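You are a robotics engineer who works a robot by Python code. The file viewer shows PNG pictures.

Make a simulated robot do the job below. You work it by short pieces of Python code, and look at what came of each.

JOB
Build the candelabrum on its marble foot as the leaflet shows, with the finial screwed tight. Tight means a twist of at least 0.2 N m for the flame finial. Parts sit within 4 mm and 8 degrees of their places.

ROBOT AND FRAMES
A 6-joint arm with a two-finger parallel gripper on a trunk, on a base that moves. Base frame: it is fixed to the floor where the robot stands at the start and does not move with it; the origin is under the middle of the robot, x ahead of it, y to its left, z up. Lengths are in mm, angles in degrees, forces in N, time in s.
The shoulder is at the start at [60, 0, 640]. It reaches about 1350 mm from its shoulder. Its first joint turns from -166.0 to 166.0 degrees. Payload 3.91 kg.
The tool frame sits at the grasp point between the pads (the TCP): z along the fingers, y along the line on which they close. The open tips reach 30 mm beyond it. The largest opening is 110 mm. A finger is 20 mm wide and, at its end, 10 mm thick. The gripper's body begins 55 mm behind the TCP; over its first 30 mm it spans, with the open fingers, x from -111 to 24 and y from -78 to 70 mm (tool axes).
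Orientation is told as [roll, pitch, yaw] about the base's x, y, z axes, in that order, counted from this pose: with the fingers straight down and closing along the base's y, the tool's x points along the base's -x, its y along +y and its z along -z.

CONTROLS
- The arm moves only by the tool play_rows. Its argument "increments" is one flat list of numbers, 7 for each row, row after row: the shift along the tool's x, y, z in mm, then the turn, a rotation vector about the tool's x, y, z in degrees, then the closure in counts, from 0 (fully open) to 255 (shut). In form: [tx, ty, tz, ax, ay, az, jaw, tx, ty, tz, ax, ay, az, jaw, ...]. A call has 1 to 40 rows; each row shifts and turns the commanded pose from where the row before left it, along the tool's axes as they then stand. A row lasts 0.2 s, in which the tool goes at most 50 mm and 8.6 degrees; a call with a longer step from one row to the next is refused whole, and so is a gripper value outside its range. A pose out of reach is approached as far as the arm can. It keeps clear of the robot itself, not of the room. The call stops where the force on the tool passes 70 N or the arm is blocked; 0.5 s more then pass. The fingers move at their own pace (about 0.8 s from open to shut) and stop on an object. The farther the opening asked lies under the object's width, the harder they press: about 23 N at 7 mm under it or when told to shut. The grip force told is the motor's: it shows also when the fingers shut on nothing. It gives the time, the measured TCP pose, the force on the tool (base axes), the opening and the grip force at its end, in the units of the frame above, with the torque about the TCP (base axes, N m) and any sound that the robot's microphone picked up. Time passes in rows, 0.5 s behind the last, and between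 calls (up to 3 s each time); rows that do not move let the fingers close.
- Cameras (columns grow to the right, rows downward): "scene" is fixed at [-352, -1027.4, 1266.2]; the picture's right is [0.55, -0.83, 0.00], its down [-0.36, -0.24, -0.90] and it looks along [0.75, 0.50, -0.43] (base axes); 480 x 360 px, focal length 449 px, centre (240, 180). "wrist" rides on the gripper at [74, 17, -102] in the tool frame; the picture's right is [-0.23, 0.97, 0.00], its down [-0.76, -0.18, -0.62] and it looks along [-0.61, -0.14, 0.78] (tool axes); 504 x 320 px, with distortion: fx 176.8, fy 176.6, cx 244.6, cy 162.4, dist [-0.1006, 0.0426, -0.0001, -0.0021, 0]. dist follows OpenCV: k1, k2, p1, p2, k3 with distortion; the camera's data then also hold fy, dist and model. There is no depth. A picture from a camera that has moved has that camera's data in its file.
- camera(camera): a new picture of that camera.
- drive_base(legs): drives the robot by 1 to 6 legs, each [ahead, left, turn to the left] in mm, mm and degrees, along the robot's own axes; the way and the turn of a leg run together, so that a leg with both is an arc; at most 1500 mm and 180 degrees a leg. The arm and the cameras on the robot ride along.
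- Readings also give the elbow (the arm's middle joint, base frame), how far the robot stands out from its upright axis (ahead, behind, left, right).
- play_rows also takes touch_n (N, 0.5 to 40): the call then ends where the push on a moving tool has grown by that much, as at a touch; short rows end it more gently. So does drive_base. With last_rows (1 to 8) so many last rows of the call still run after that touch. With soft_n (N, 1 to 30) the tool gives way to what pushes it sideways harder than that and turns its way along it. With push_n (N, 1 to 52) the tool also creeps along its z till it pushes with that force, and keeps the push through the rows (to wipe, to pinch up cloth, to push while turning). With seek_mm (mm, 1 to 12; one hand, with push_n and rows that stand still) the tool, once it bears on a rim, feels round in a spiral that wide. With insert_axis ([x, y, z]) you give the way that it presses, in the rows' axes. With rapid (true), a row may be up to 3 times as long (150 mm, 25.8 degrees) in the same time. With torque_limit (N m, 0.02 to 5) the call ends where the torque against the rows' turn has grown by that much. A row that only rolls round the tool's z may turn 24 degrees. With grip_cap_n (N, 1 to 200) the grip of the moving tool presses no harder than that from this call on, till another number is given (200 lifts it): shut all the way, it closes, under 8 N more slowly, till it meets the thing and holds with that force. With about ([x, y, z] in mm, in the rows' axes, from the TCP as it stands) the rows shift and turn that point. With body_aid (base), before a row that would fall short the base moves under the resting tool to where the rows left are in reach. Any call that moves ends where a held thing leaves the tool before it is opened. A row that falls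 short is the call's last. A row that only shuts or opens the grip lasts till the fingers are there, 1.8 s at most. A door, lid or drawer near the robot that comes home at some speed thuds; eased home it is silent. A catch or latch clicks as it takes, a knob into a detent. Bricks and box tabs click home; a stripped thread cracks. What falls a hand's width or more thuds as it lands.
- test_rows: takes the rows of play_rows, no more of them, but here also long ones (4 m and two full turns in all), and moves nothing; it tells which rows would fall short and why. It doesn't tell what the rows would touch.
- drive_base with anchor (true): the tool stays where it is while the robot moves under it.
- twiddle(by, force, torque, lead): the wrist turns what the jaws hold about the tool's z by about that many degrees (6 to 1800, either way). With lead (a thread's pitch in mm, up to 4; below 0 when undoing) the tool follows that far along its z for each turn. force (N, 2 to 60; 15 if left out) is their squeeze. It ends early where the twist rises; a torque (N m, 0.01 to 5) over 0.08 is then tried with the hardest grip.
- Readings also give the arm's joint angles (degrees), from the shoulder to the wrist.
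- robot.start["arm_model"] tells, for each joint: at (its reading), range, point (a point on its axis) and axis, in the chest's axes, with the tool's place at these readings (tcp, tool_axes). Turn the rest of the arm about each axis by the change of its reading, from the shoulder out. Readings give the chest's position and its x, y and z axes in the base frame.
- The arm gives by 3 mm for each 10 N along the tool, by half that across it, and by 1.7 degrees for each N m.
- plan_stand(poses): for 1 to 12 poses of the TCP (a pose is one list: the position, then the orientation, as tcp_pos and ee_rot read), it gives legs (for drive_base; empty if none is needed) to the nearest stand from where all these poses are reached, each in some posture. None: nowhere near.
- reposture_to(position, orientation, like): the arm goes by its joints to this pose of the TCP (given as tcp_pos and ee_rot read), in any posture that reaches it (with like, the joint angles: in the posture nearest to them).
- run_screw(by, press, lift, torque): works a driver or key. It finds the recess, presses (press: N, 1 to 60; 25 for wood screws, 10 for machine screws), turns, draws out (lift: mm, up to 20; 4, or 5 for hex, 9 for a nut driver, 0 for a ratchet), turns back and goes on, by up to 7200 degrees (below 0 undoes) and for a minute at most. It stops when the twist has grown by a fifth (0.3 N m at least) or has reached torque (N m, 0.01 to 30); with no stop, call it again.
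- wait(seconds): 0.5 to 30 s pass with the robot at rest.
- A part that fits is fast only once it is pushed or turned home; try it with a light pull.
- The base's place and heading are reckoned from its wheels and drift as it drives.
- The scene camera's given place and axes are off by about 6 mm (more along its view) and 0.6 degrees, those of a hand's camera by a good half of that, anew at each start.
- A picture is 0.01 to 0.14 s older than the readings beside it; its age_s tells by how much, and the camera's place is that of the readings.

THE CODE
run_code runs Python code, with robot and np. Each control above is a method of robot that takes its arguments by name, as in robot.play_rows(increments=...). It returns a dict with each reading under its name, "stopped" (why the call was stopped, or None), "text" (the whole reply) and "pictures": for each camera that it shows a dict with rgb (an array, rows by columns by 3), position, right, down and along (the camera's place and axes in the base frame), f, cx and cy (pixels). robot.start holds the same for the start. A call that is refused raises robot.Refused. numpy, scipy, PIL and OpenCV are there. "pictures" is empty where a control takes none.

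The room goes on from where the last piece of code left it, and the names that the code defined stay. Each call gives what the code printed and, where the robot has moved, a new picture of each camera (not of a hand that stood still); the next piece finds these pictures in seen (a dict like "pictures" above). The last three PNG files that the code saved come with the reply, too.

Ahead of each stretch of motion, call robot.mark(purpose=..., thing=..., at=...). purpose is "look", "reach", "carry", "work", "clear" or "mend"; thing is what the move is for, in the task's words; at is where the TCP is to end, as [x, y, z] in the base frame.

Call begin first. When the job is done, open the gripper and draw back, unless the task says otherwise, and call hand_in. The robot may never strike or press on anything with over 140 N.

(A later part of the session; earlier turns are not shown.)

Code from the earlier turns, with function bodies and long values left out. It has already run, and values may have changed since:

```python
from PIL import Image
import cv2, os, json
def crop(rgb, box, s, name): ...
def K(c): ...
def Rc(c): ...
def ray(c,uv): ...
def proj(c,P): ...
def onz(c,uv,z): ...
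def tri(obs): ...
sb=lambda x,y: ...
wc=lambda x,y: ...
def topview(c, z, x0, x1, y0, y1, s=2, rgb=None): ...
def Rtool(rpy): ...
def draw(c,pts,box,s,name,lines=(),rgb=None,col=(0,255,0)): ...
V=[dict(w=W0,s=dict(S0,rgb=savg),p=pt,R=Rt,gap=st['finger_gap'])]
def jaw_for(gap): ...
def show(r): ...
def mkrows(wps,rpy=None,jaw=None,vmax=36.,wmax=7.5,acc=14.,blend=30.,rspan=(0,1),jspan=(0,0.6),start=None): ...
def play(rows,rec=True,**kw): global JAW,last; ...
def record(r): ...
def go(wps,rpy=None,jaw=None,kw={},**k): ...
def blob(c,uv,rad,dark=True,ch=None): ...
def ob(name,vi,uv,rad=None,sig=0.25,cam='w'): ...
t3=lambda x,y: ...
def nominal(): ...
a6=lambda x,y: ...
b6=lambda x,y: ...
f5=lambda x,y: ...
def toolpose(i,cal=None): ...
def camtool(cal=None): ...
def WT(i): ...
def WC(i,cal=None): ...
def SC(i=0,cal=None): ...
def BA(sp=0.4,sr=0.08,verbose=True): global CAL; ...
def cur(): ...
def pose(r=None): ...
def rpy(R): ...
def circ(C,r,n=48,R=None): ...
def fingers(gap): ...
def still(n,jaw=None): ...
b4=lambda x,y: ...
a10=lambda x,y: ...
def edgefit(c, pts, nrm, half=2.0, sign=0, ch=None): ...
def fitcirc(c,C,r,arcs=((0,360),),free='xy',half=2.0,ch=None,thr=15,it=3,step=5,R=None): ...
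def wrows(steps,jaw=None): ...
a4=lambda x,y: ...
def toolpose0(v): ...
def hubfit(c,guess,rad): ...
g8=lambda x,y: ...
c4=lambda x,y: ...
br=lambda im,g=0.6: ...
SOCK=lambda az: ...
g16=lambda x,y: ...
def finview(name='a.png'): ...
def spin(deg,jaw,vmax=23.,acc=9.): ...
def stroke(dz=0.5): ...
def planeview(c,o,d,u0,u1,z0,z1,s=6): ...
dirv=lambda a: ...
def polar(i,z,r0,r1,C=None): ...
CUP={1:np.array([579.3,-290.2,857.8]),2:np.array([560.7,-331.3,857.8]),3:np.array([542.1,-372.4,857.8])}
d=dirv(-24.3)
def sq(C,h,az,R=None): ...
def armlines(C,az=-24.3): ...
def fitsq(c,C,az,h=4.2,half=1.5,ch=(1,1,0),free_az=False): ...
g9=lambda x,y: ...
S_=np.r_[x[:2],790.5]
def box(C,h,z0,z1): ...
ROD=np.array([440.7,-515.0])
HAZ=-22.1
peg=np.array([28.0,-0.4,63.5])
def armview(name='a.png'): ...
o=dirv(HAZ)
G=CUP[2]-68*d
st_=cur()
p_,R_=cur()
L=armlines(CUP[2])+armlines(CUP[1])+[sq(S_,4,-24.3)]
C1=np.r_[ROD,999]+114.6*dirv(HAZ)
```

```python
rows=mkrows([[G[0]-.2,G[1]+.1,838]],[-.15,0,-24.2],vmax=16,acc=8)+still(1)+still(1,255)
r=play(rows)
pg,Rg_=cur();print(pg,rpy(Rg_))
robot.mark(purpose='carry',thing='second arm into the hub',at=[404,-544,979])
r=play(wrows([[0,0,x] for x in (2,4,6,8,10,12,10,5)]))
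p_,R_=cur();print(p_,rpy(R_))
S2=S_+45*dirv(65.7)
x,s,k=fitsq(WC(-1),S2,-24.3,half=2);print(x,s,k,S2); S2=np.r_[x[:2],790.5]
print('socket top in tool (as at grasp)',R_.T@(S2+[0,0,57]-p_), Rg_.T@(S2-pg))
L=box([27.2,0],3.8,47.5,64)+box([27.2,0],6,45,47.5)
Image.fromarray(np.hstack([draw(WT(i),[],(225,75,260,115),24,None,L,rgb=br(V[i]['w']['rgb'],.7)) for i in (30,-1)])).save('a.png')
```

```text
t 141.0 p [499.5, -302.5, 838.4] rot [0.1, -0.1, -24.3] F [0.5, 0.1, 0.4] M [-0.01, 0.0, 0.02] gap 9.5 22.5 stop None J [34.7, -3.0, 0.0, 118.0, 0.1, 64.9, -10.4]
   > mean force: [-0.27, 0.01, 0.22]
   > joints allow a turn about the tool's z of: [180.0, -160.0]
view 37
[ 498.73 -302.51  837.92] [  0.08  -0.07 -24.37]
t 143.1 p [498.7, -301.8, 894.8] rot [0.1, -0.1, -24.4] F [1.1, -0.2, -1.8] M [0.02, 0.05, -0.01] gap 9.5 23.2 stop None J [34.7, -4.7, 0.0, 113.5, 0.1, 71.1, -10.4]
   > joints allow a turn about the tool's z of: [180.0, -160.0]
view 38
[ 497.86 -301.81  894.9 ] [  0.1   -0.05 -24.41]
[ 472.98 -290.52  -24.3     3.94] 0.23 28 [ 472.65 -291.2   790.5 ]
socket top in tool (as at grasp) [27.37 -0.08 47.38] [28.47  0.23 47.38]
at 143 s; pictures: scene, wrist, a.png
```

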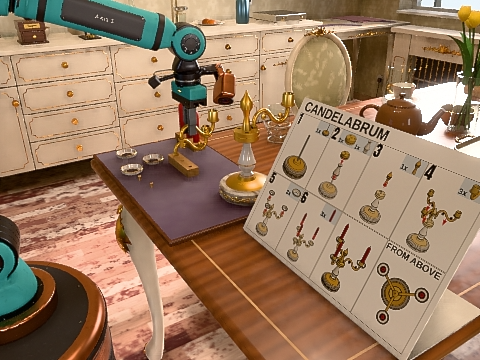

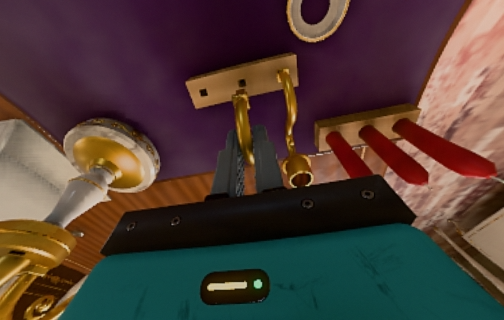

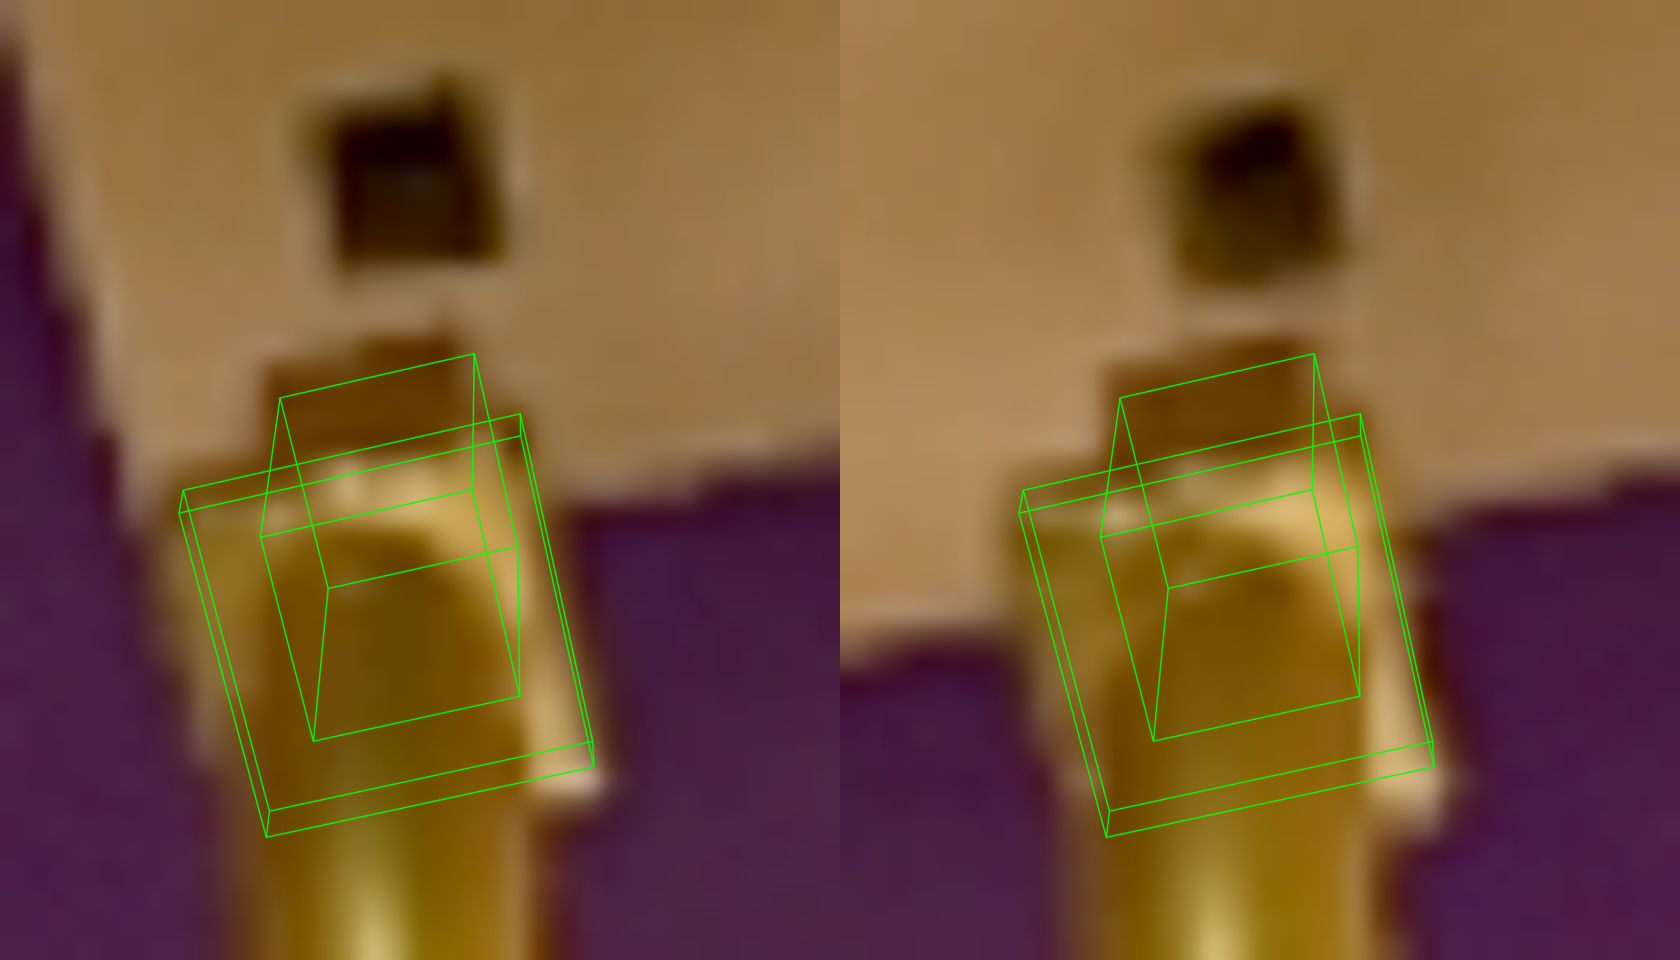

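```python
peg=np.array([27.8,-0.2,65.0])
AZ=HAZ-120; o=dirv(AZ)
Rg=Rtool([0,-0.6,AZ]); tgt=SOCK(AZ)+[0,0,4]-Rg@peg; print(tgt)
r=go([[485,-312,975],[385,-420,1016],[368,-520,1014],tgt+16*o+[0,0,10],tgt+[0,0,5],tgt],Rg,blend=[45,60,30,12,4],rspan=(0.1,0.8),vmax=32,acc=8)
p_,R_=cur();print(p_,rpy(R_),p_+R_@peg,SOCK(AZ))
armview()
Image.fromarray(np.hstack([draw(WT(i),[],(185,0,295,130),8,None,rgb=br(V[i]['w']['rgb'],.8)) for i in (31,-1)])).save('c.png')
```

```text
[ 404.35 -543.55 1000.79]
24 rows
t 148.5 p [405.8, -544.9, 1001.3] rot [0.0, -0.6, -141.8] F [-0.9, -0.5, -1.2] M [0.0, -0.06, 0.02] gap 9.5 23.2 stop None J [57.6, 4.5, 0.0, 92.2, -0.5, 83.1, 84.4]
   > joints allow a turn about the tool's z of: [80.0, -250.0]
view 39
[ 405.12 -545.45 1001.33] [  -0.1    -0.6  -141.81] [ 426.25 -528.44  936.05] [ 425.63 -526.73  931.5 ]
at 149 s; pictures: scene, wrist, a.png, b.png, c.png
```

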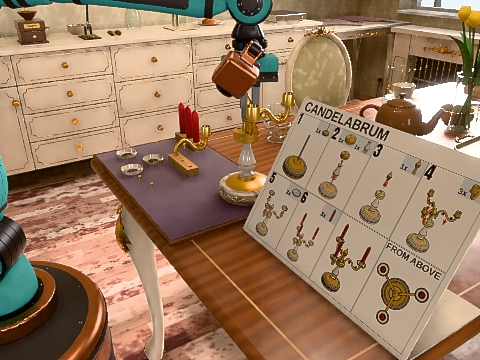

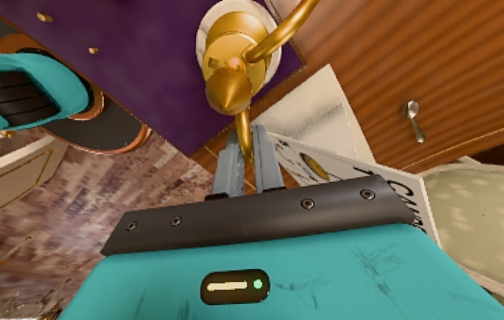

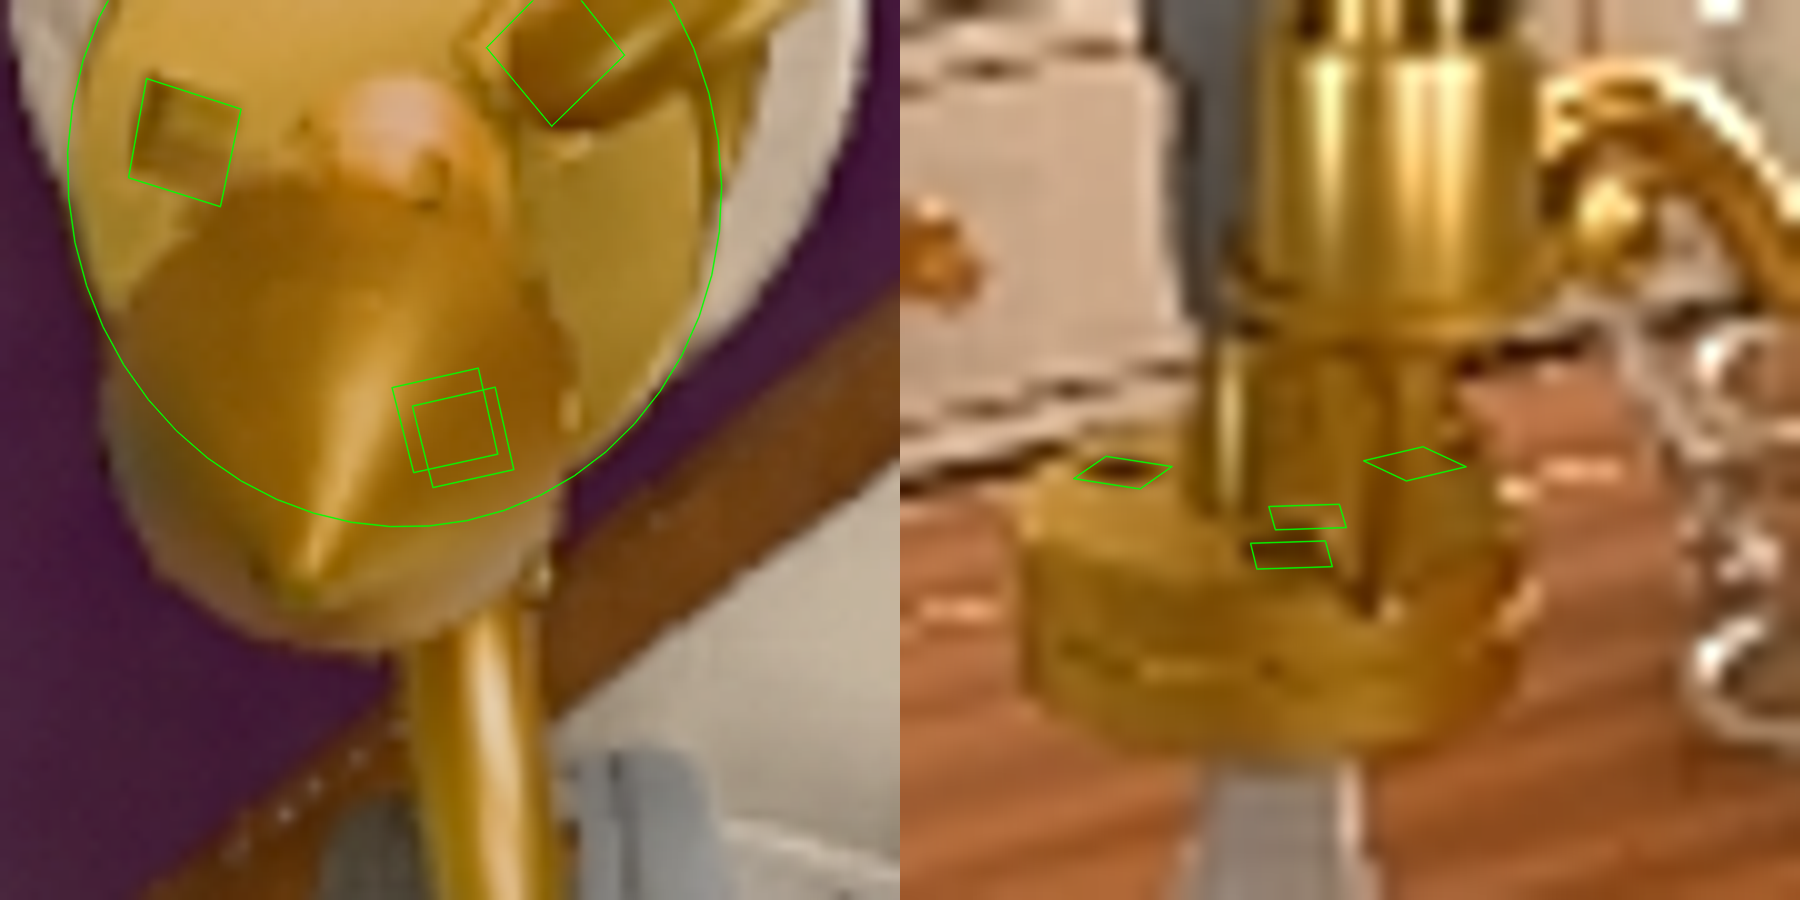

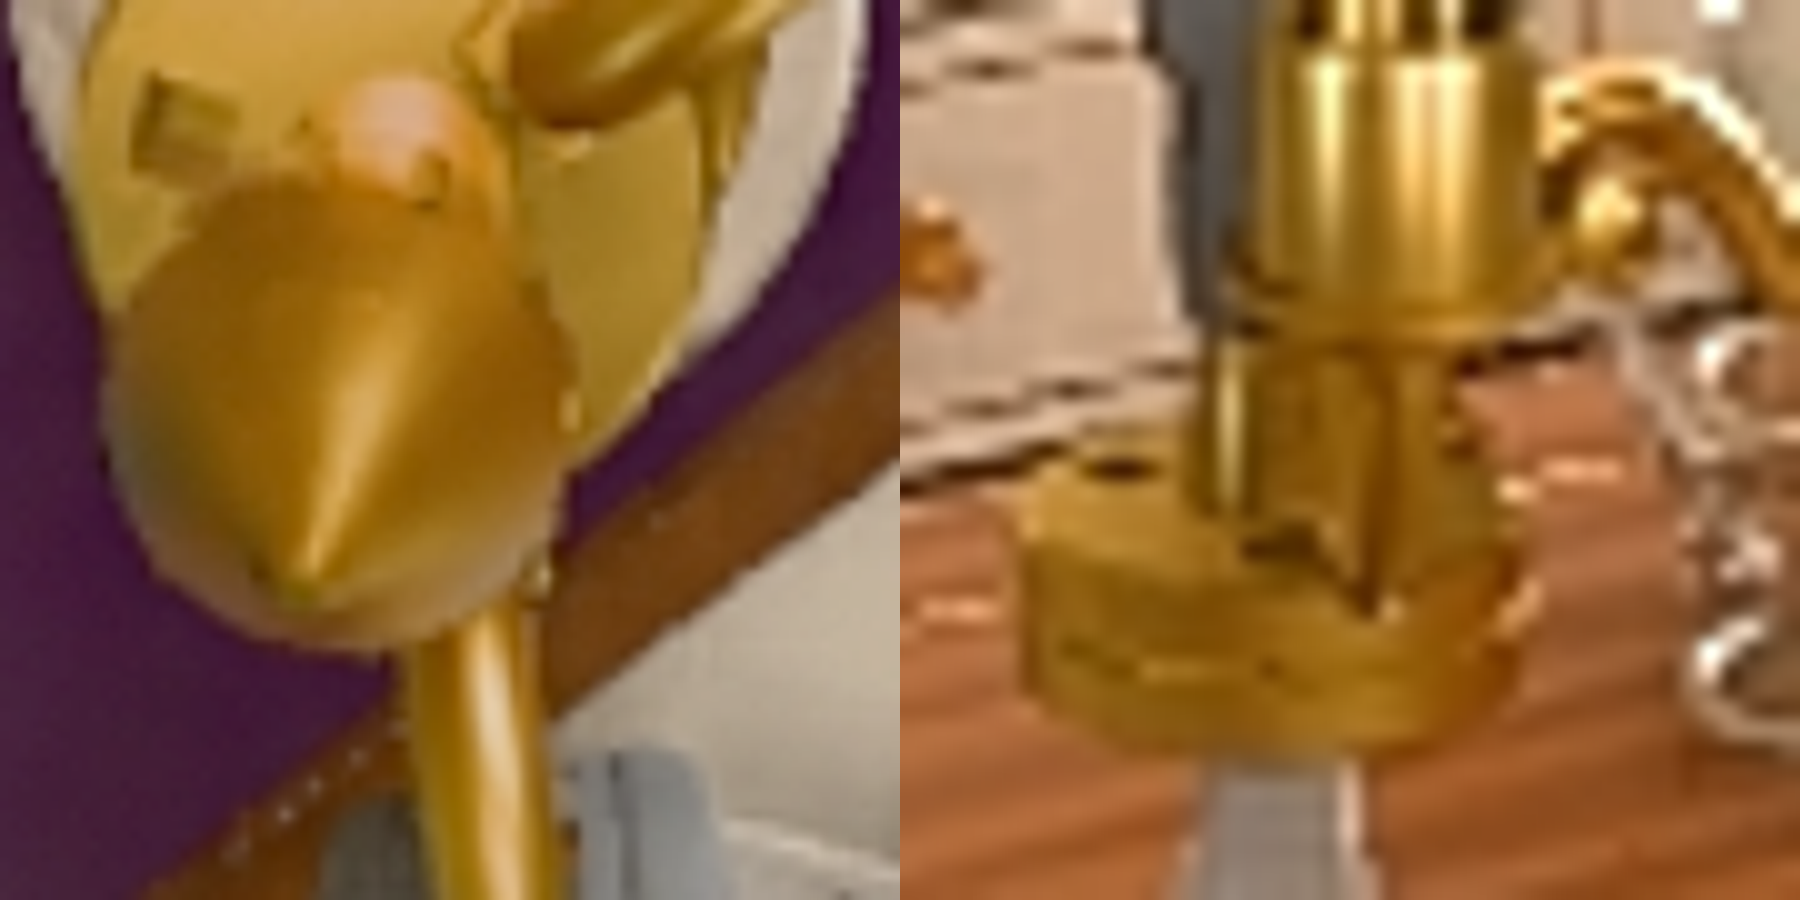

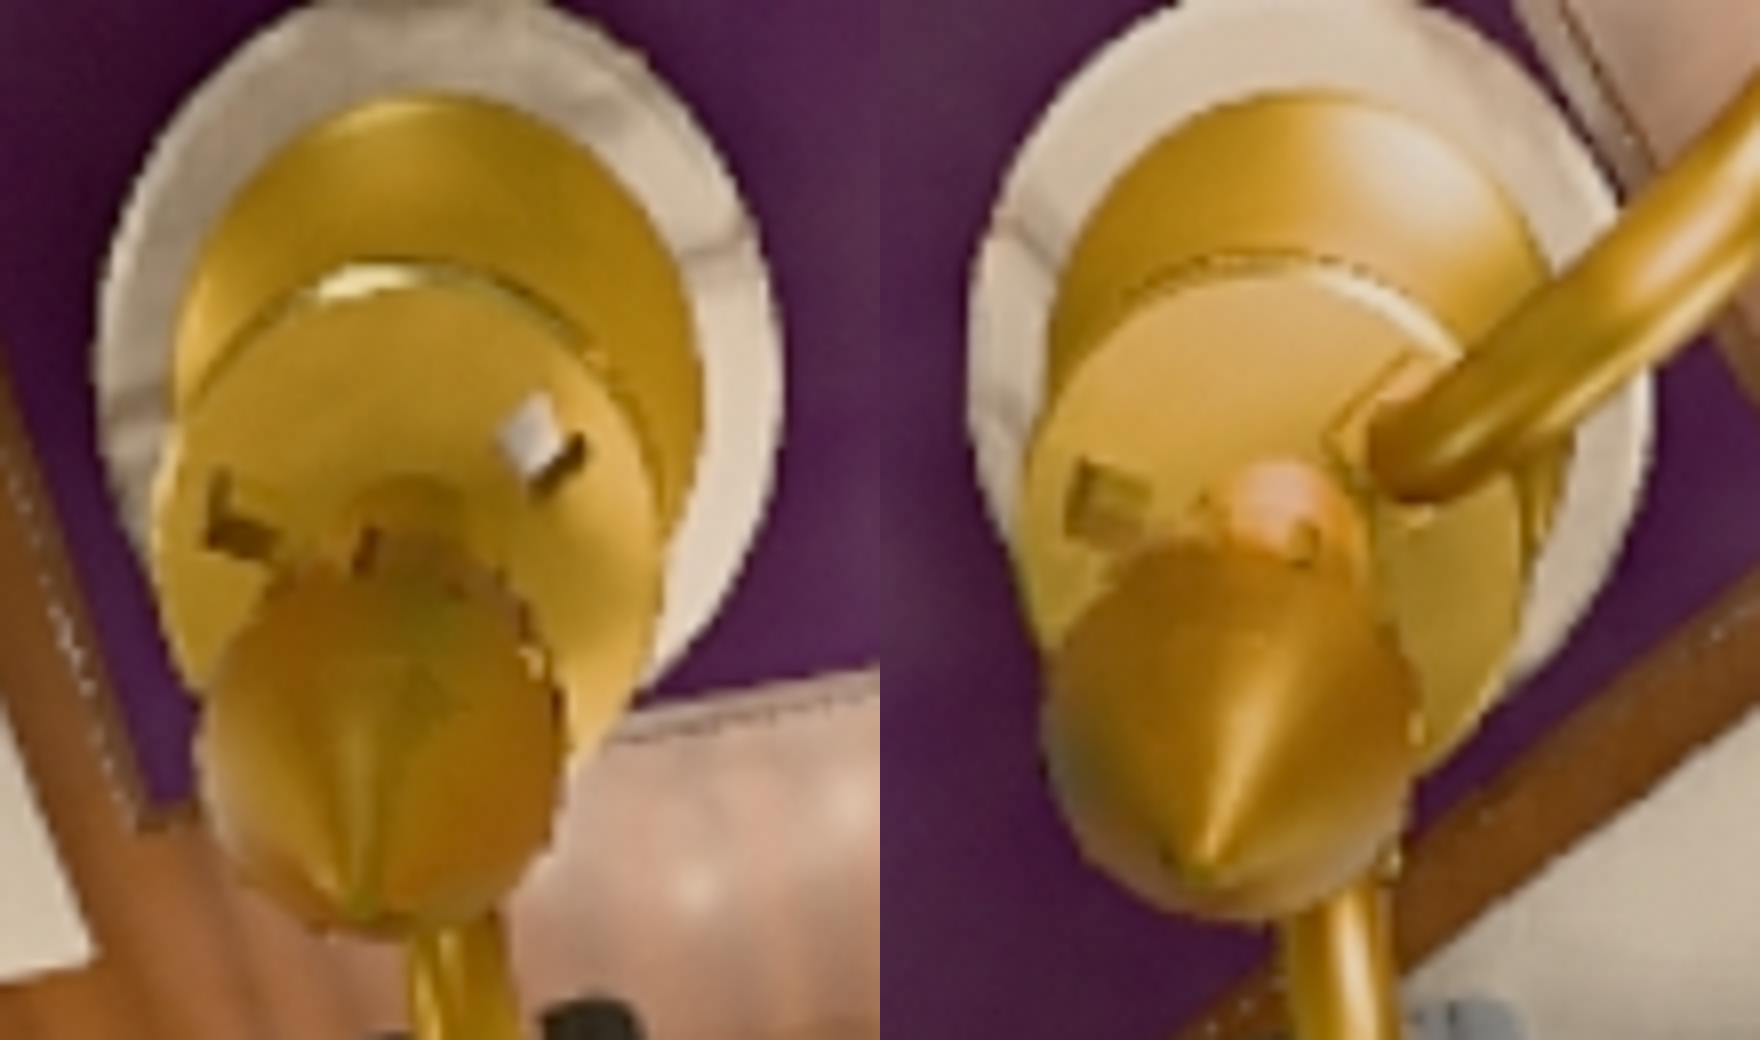

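```python
def pegview(i,az,s=20):
    p_,R_=toolpose(i); 
    # where the peg's axis meets the hub's top
    q=p_+R_@peg; q=np.r_[q[:2],931.5]
    o=dirv(az);t=dirv(az+90)
    U,W=np.meshgrid(np.arange(-52,-12,1/s),np.arange(-33,33,1/s),indexing='ij')
    P=q+U.reshape(-1,1)*o+W.reshape(-1,1)*t
    c=WC(i);uv=proj(c,P).reshape(U.shape+(2,)).astype(np.float32)
    im=cv2.remap(br(c['rgb'],.8),uv[...,0]-.5,uv[...,1]-.5,cv2.INTER_CUBIC)
    cen=q-19.1*o
    f=lambda P:np.c_[((P-q)@t+33)*s,((P-q)@o+52)*s]
    for L in [circ(cen,29.3)]+[sq(cen+19.1*dirv(az+k),4.15,az+k) for k in (120,240)]:
        cv2.polylines(im,[np.round(f(L)*16).astype(np.int32)],False,(0,255,0),1,cv2.LINE_AA,4)
    b=fitcirc(c,np.r_[cen[:2],995],14,((az-85,az-15),),'xy',half=5)
    x=fitsq(c,cen+19.1*dirv(az+240),az+240,half=2.5,ch=None)
    dd=np.r_[x[0][:2],931.5]-(cen+19.1*dirv(az+240))
    print(i,'bulb',np.round([(b[0][:3]-cen)@o,(b[0][:3]-cen)@t],2),b[1:],'sock',np.round([dd@o,dd@t],2),x[0][3],x[1:])
    return im
Image.fromarray(np.vstack([np.hstack([pegview(32,HAZ,13),pegview(33,HAZ,13)]),np.hstack([pegview(35,HAZ,13),pegview(39,AZ,13)])])).save('a.png')
```

```text
32 bulb [ 0.2  -0.13] (1.65, 12) sock [-0.97  0.06] 4.098998599730037 (0.37, 27)
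33 bulb [-3.16 -0.92] (2.2, 13) sock [-0.31  0.06] 4.082312950013488 (0.19, 28)
35 bulb [2.26 2.71] (1.89, 12) sock [-0.77  0.47] 4.16113644389707 (0.28, 28)
39 bulb [-0.65 -1.96] (0.24, 14) sock [-0.99 -1.57] 4.2248632565789705 (0.46, 28)
at 149 s; pictures: a.png
```

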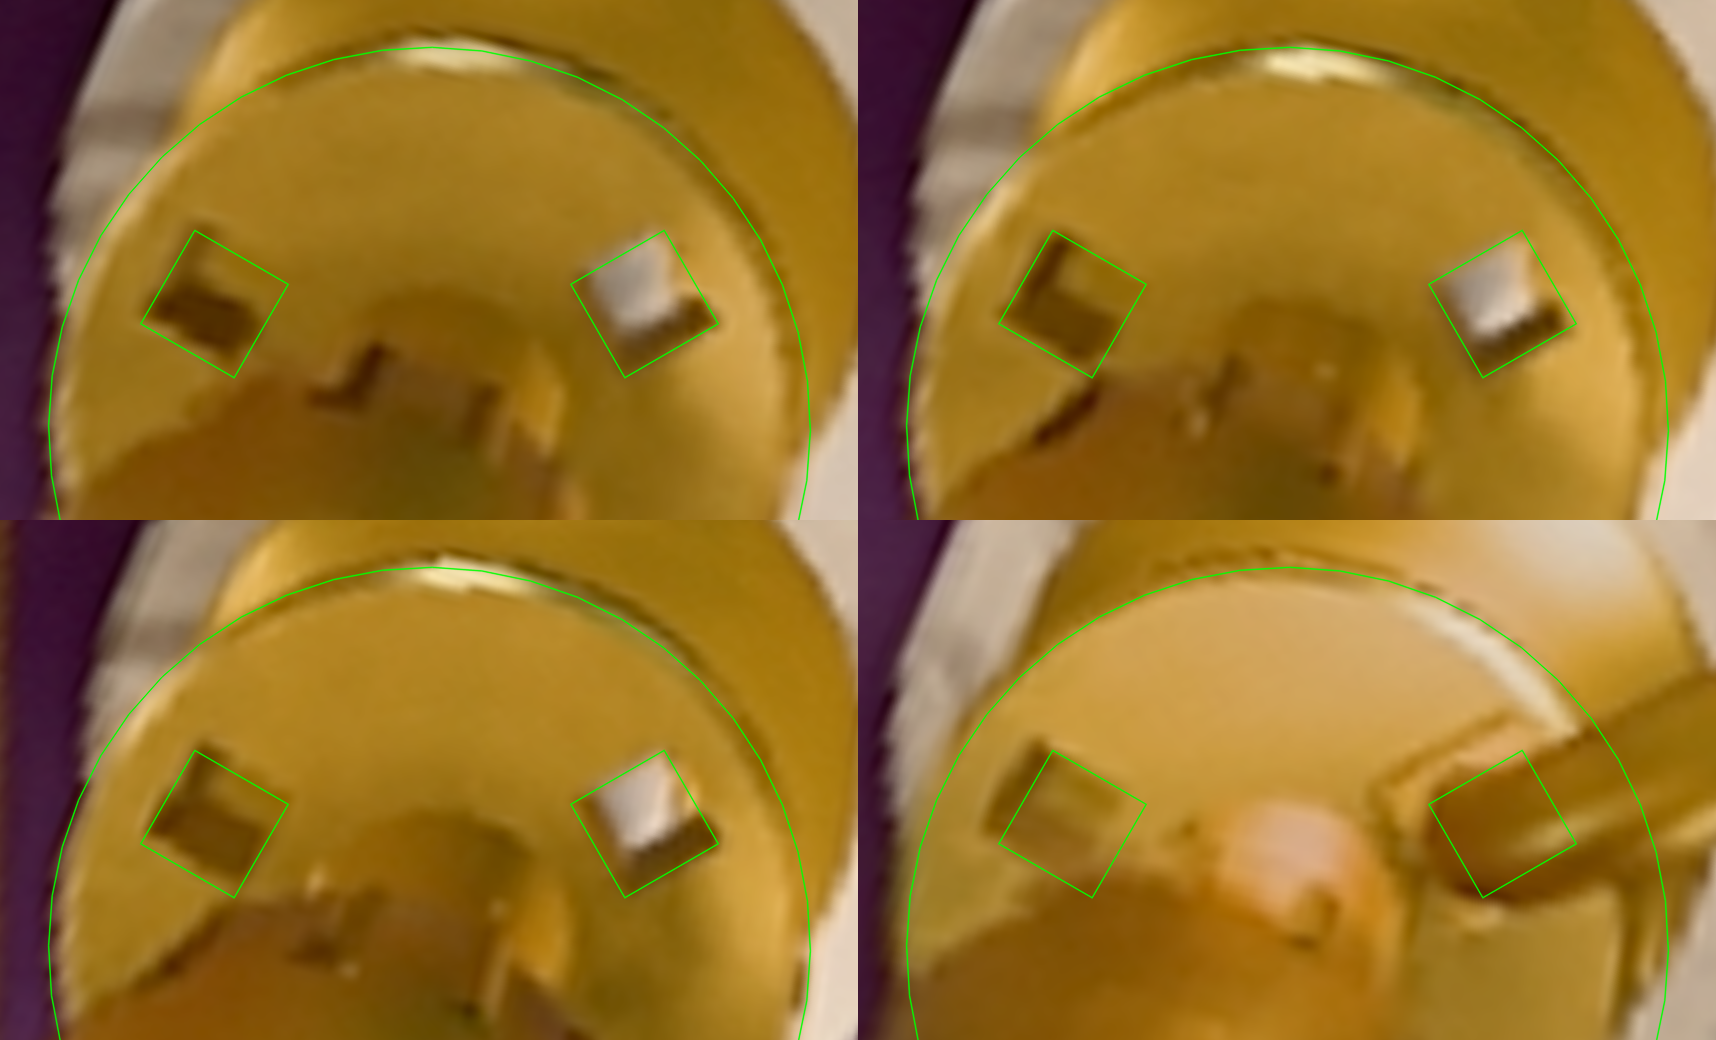

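```python
t_=dirv(AZ+90)
c_=-.4*o-1.85*t_
r=play(wrows([c_*.5+[0,0,-1.2],c_*.5+[0,0,-1.2]]))
p_,R_=cur();print(p_,rpy(R_),p_+R_@peg,SOCK(AZ))
Image.fromarray(np.hstack([pegview(35,HAZ,13),pegview(-1,AZ,13)])).save('a.png')
```

```text
t 149.3 p [404.0, -544.5, 998.3] rot [0.0, -0.7, -141.8] F [-0.5, -0.6, -1.6] M [0.01, -0.02, -0.01] gap 9.5 22.7 stop None J [57.5, 4.3, 0.0, 92.8, -0.7, 82.8, 84.4]
   > joints allow a turn about the tool's z of: [80.0, -250.0]
view 40
[ 403.75 -544.47  997.64] [  -0.09   -0.69 -141.87] [ 424.81 -527.54  932.31] [ 425.63 -526.73  931.5 ]
35 bulb [2.26 2.71] (1.89, 12) sock [-0.77  0.47] 4.16113644389707 (0.28, 28)
-1 bulb [-1.29  0.63] (1.05, 14) sock [-1.04  0.98] 4.10223637289935 (0.28, 27)
at 149 s; pictures: scene, wrist, a.png
```

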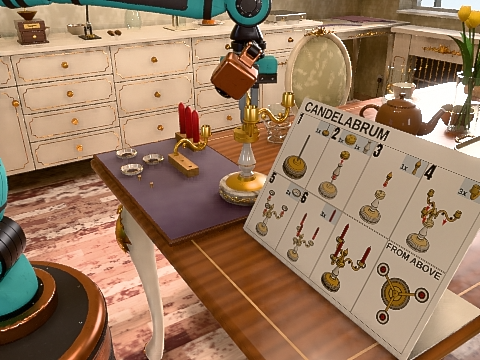

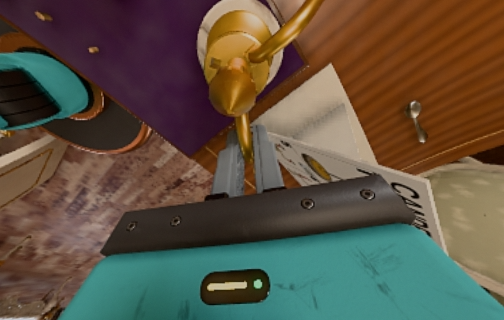

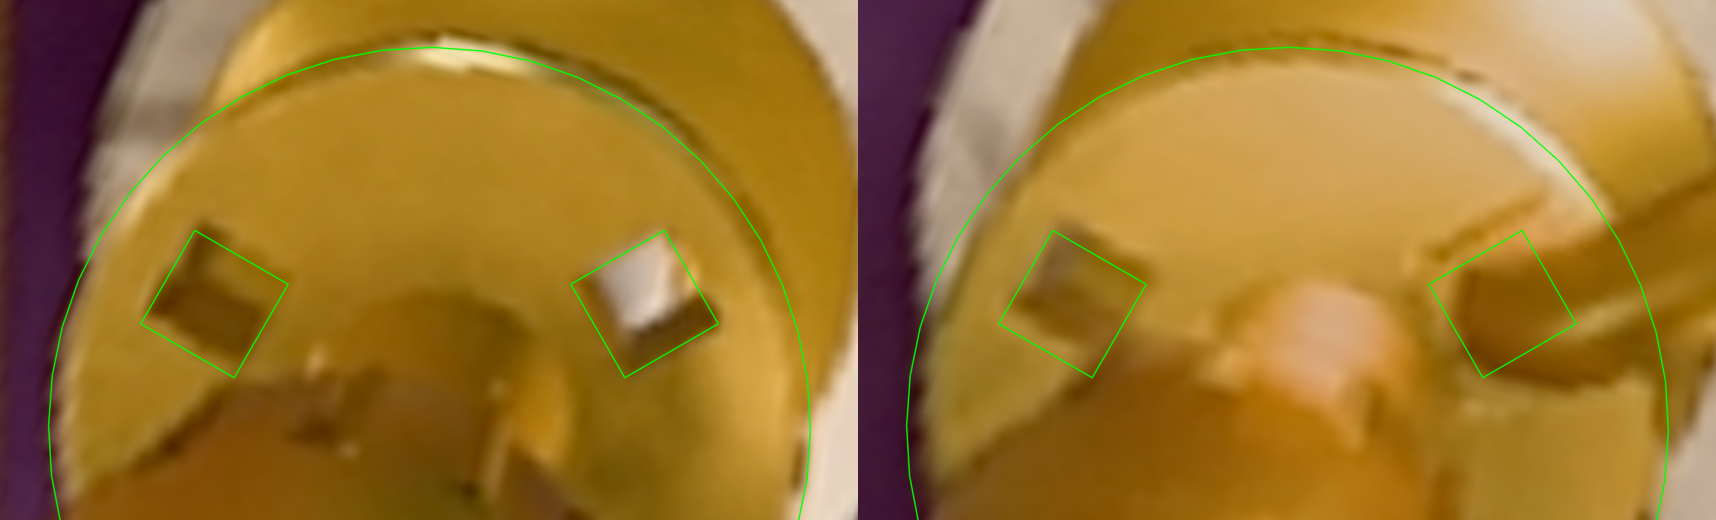

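```python
c_=-.4*o+.4*t_
r=play(wrows([c_,[0,0,-.3]]+[[0,0,-.6]]*5+[[0,0,-1.6]]*10+[[0,0,-.8]]*5),touch_n=6)
p_,R_=cur();print(p_,rpy(R_),p_+R_@peg,SOCK(AZ))
Image.fromarray(np.hstack([pegview(35,HAZ,13),pegview(-1,AZ,13)])).save('a.png')
```

```text
t 154.3 p [404.0, -543.5, 977.8] rot [-0.3, -0.8, -141.8] F [-2.9, 0.7, -0.6] M [0.06, 0.06, 0.07] gap 9.5 22.9 stop stopped in row 22: the force on the tool changed by as much as was asked; the commanded pose now lies on the row's line, as far along as the tool got J [57.4, 4.6, 0.0, 94.5, -0.8, 80.9, 84.5]
   > joints allow a turn about the tool's z of: [80.0, -250.0]
   > stopped in row 22: the force on the tool changed by as much as was asked; the commanded pose now lies on the row's line, as far along as the tool got
view 41
[ 404.45 -544.29  978.27] [  -0.3    -0.83 -141.82] [ 425.22 -527.26  912.87] [ 425.63 -526.73  931.5 ]
35 bulb [2.26 2.71] (1.89, 12) sock [-0.77  0.47] 4.16113644389707 (0.28, 28)
-1 bulb [-0.45 -0.3 ] (0.92, 14) sock [-0.9   0.21] 4.193532567615629 (0.43, 28)
at 154 s; pictures: scene, wrist, a.png
```

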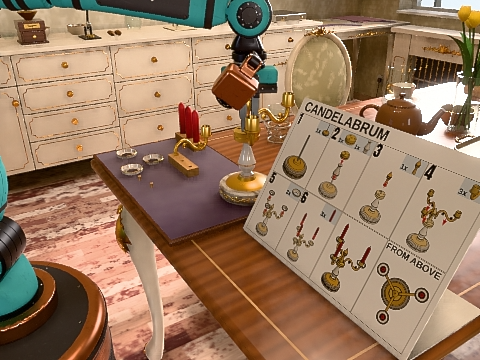

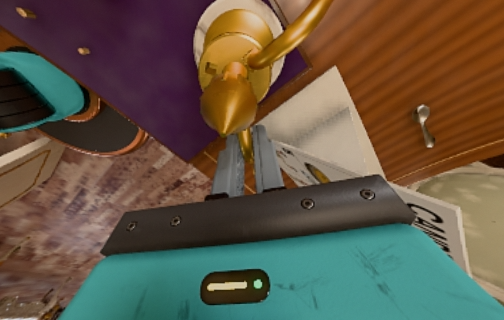

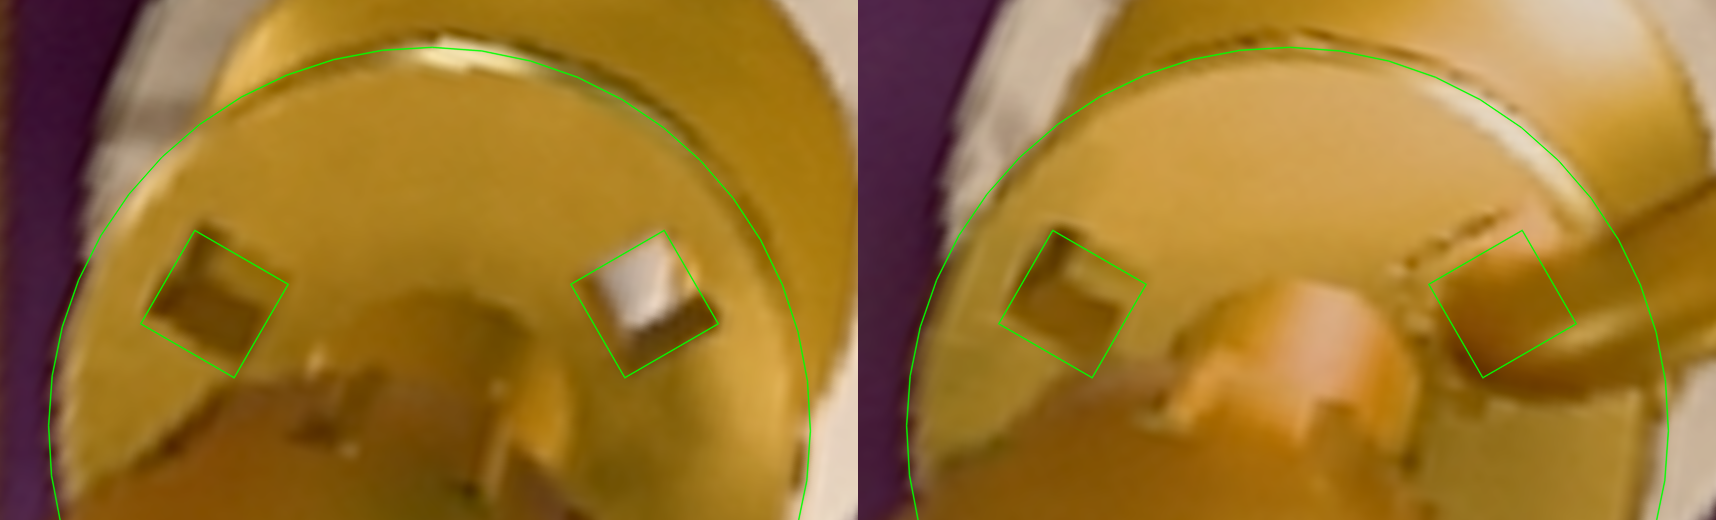

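```python
def toolplane(i,fixed,val,s=4):
    p_,R_=toolpose(i); c=SC(i)
    U,Z=np.meshgrid(np.arange(-130,110,1/s),np.arange(-150,40,1/s))
    Q=np.c_[np.full(U.size,val),U.ravel(),Z.ravel()] if fixed=='x' else np.c_[U.ravel(),np.full(U.size,val),Z.ravel()]
    uv=proj(c,Q@R_.T+p_).reshape(U.shape+(2,)).astype(np.float32)
    im=cv2.remap(c['rgb'],uv[...,0]-.5,uv[...,1]-.5,cv2.INTER_CUBIC)
    for u in range(-130,110,10):
        for z in range(-150,40,10): cv2.circle(im,((u+130)*s,(z+150)*s),4 if u==0 and z==0 else 2 if (u%50==0 and z%50==0) else 1,(0,255,255),-1)
    return im
Image.fromarray(np.hstack([toolplane(23,'x',-90),toolplane(3,'y',-40)])).save('a.png')
# candles
for i in (28,30,36,38): pass
cd=[]
for n,(a,b,c_) in {1:(sb(762,72),wc(815,678),None),2:(sb(829,108),wc(695,658),None),3:(sb(900,148),wc(570,637),None)}.items():
    print(n,tri([(SC(0),a),(WC(0),b)]))
CAN={k:np.array([601.5,-233.5,0])+(3-k)*45*dirv(65.7) for k in (1,2,3)}
L=[]
for k in CAN: L+=[circ(CAN[k]+[0,0,790],10),circ(CAN[k]+[0,0,875],10),circ(CAN[k]+[0,0,891],2),circ(CAN[k]+[0,0,898],.5)]
draw(WC(38),[],(310,90,504,200),8,'b.png',L)
draw(SC(0),[],(170,95,210,150),16,'c.png',L);
```

```text
1 (array([ 639.03, -151.34,  890.26]), array([0.56, 0.56]))
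2 (array([ 621.1 , -192.09,  889.97]), array([0.33, 0.33]))
3 (array([ 602.32, -233.95,  889.63]), array([0.35, 0.35]))
at 154 s; pictures: a.png, b.png, c.png
```

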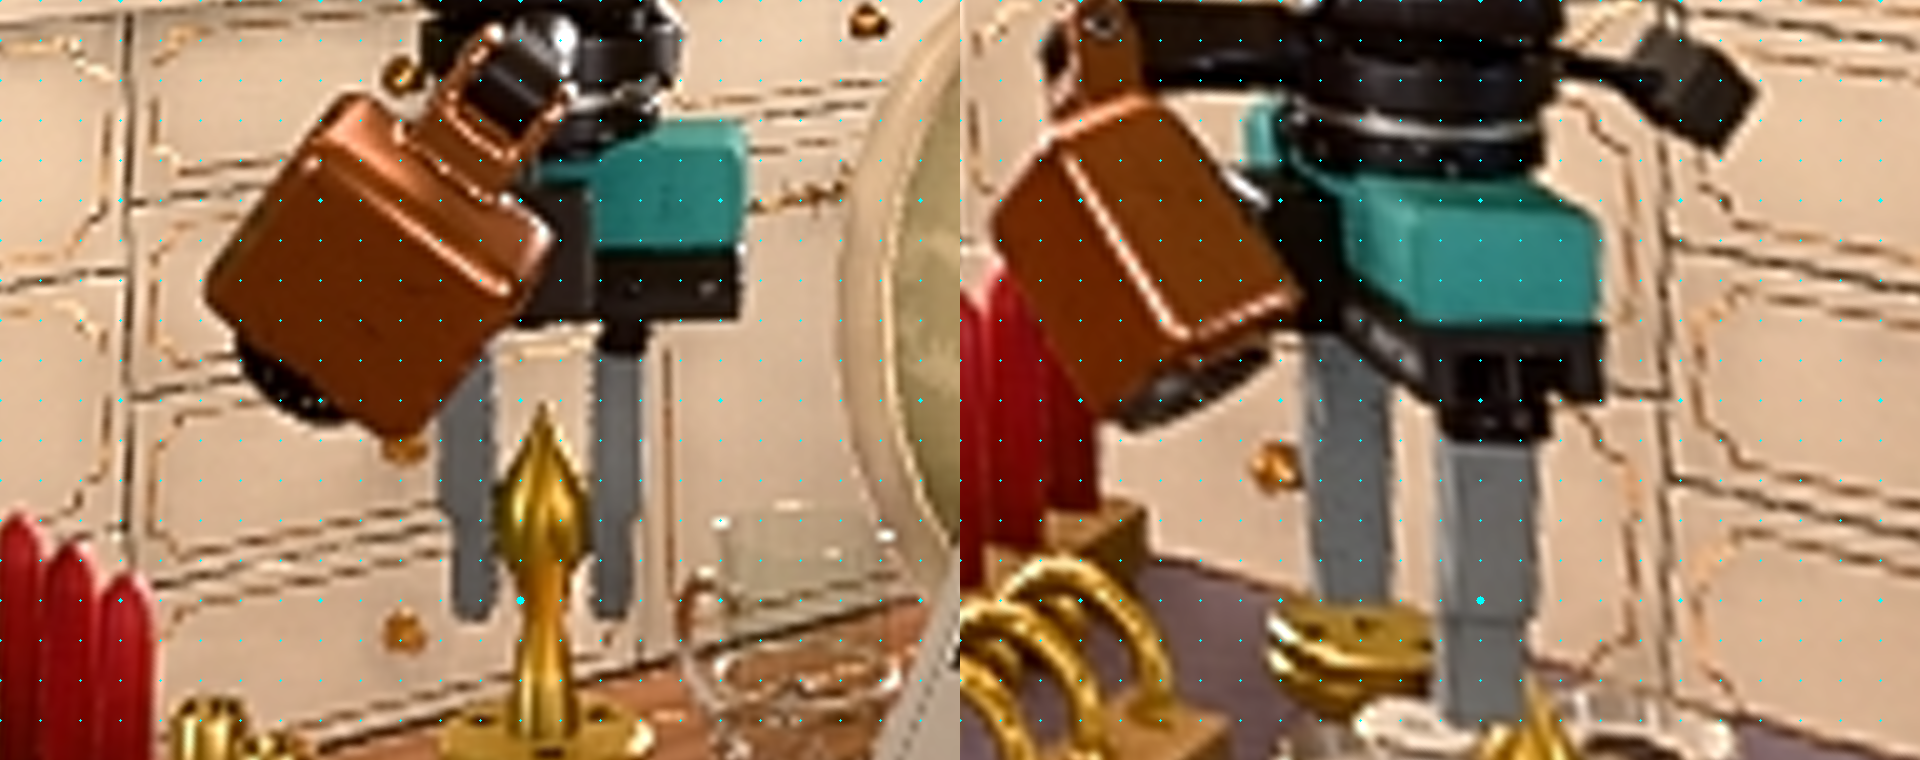

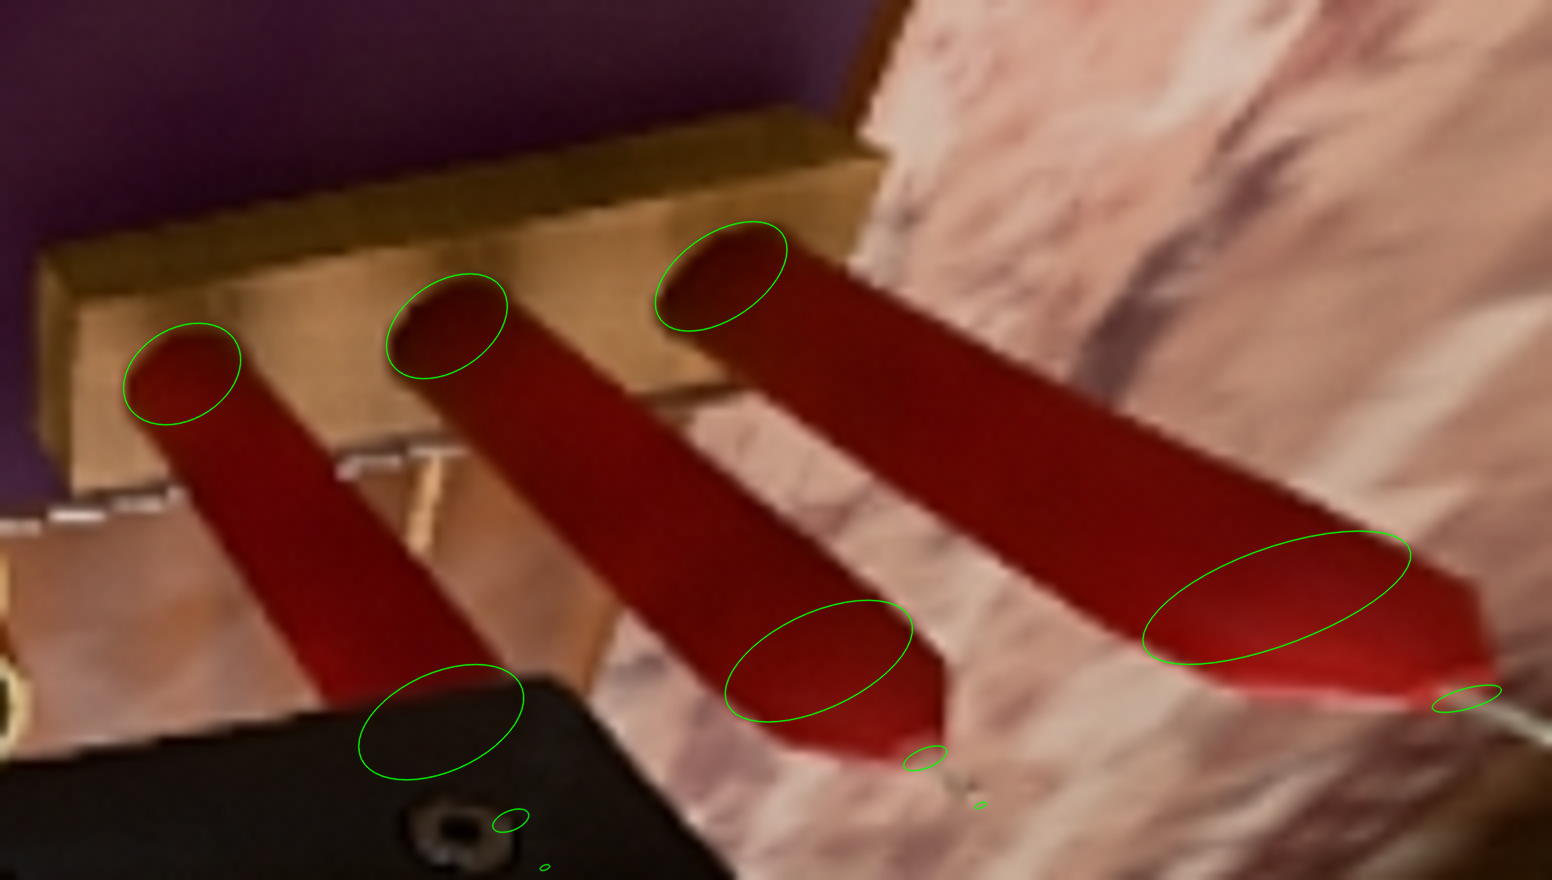

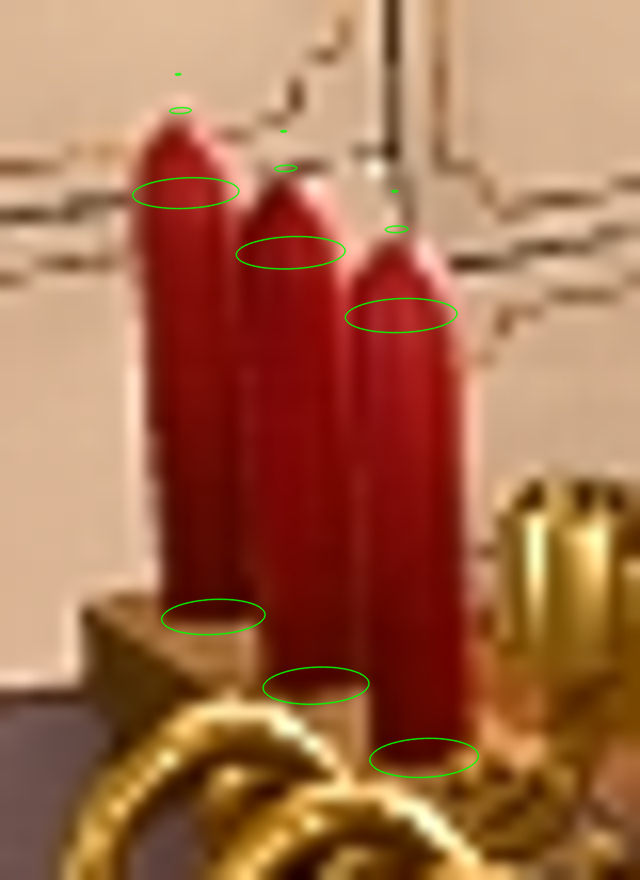

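```python
G=CUP[1]-68*d
robot.mark(purpose='clear',thing='second arm',at=[404,-544,1050])
st_=cur()
play(still(1,jaw_for(34)),rec=False)
robot.mark(purpose='reach',thing='third arm',at=[G[0],G[1],838])
r=go([[st_[0][0]-3,st_[0][1],1080],[G[0],G[1],1030],[G[0],G[1],880]],[0,0,-24.3],rspan=(0.12,0.8),blend=[30,80],start=st_)
p_,R_=cur();print(p_,rpy(R_))
L=armlines(CUP[1])+[sq(S_,4,-24.3),sq(S2,4,-24.3)]
draw(WC(-1),[],(130,50,330,200),7,'a.png',L)
CP=lambda az:np.r_[ROD,997.3]+116*dirv(az)
draw(SC(-1),[],(225,75,305,155),12,'b.png',armlines(CP(HAZ),HAZ)[1:3]+armlines(CP(AZ),AZ)[1:3]);
print(fitsq(WC(-1),S2,-24.3,half=2),S2)
```

```text
t 154.8 p [405.6, -543.6, 979.6] rot [-0.5, -0.8, -141.7] F [0.8, -0.4, -0.1] M [0.01, 0.02, 0.01] gap 34.4 0.0 stop None J [57.4, 4.7, 0.0, 94.5, -0.8, 80.9, 84.5]
   > mean force: [-0.99, 0.56, 0.03]
   > joints allow a turn about the tool's z of: [80.0, -250.0]
23 rows
t 160.0 p [517.6, -262.9, 880.6] rot [-0.1, -0.4, -24.4] F [0.1, -0.8, 0.0] M [-0.03, -0.01, 0.01] gap 34.4 0.0 stop None J [29.8, -5.0, 0.0, 115.3, 0.0, 69.1, -5.4]
   > joints allow a turn about the tool's z of: [170.0, -160.0]
view 42
[ 517.14 -262.39  880.61] [ -0.12  -0.4  -24.45]
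(array([ 472.14, -292.4 ,  -24.3 ,    4.09]), 0.14, 28) [ 472.98 -290.52  790.5 ]
at 160 s; pictures: scene, wrist, a.png, b.png
```

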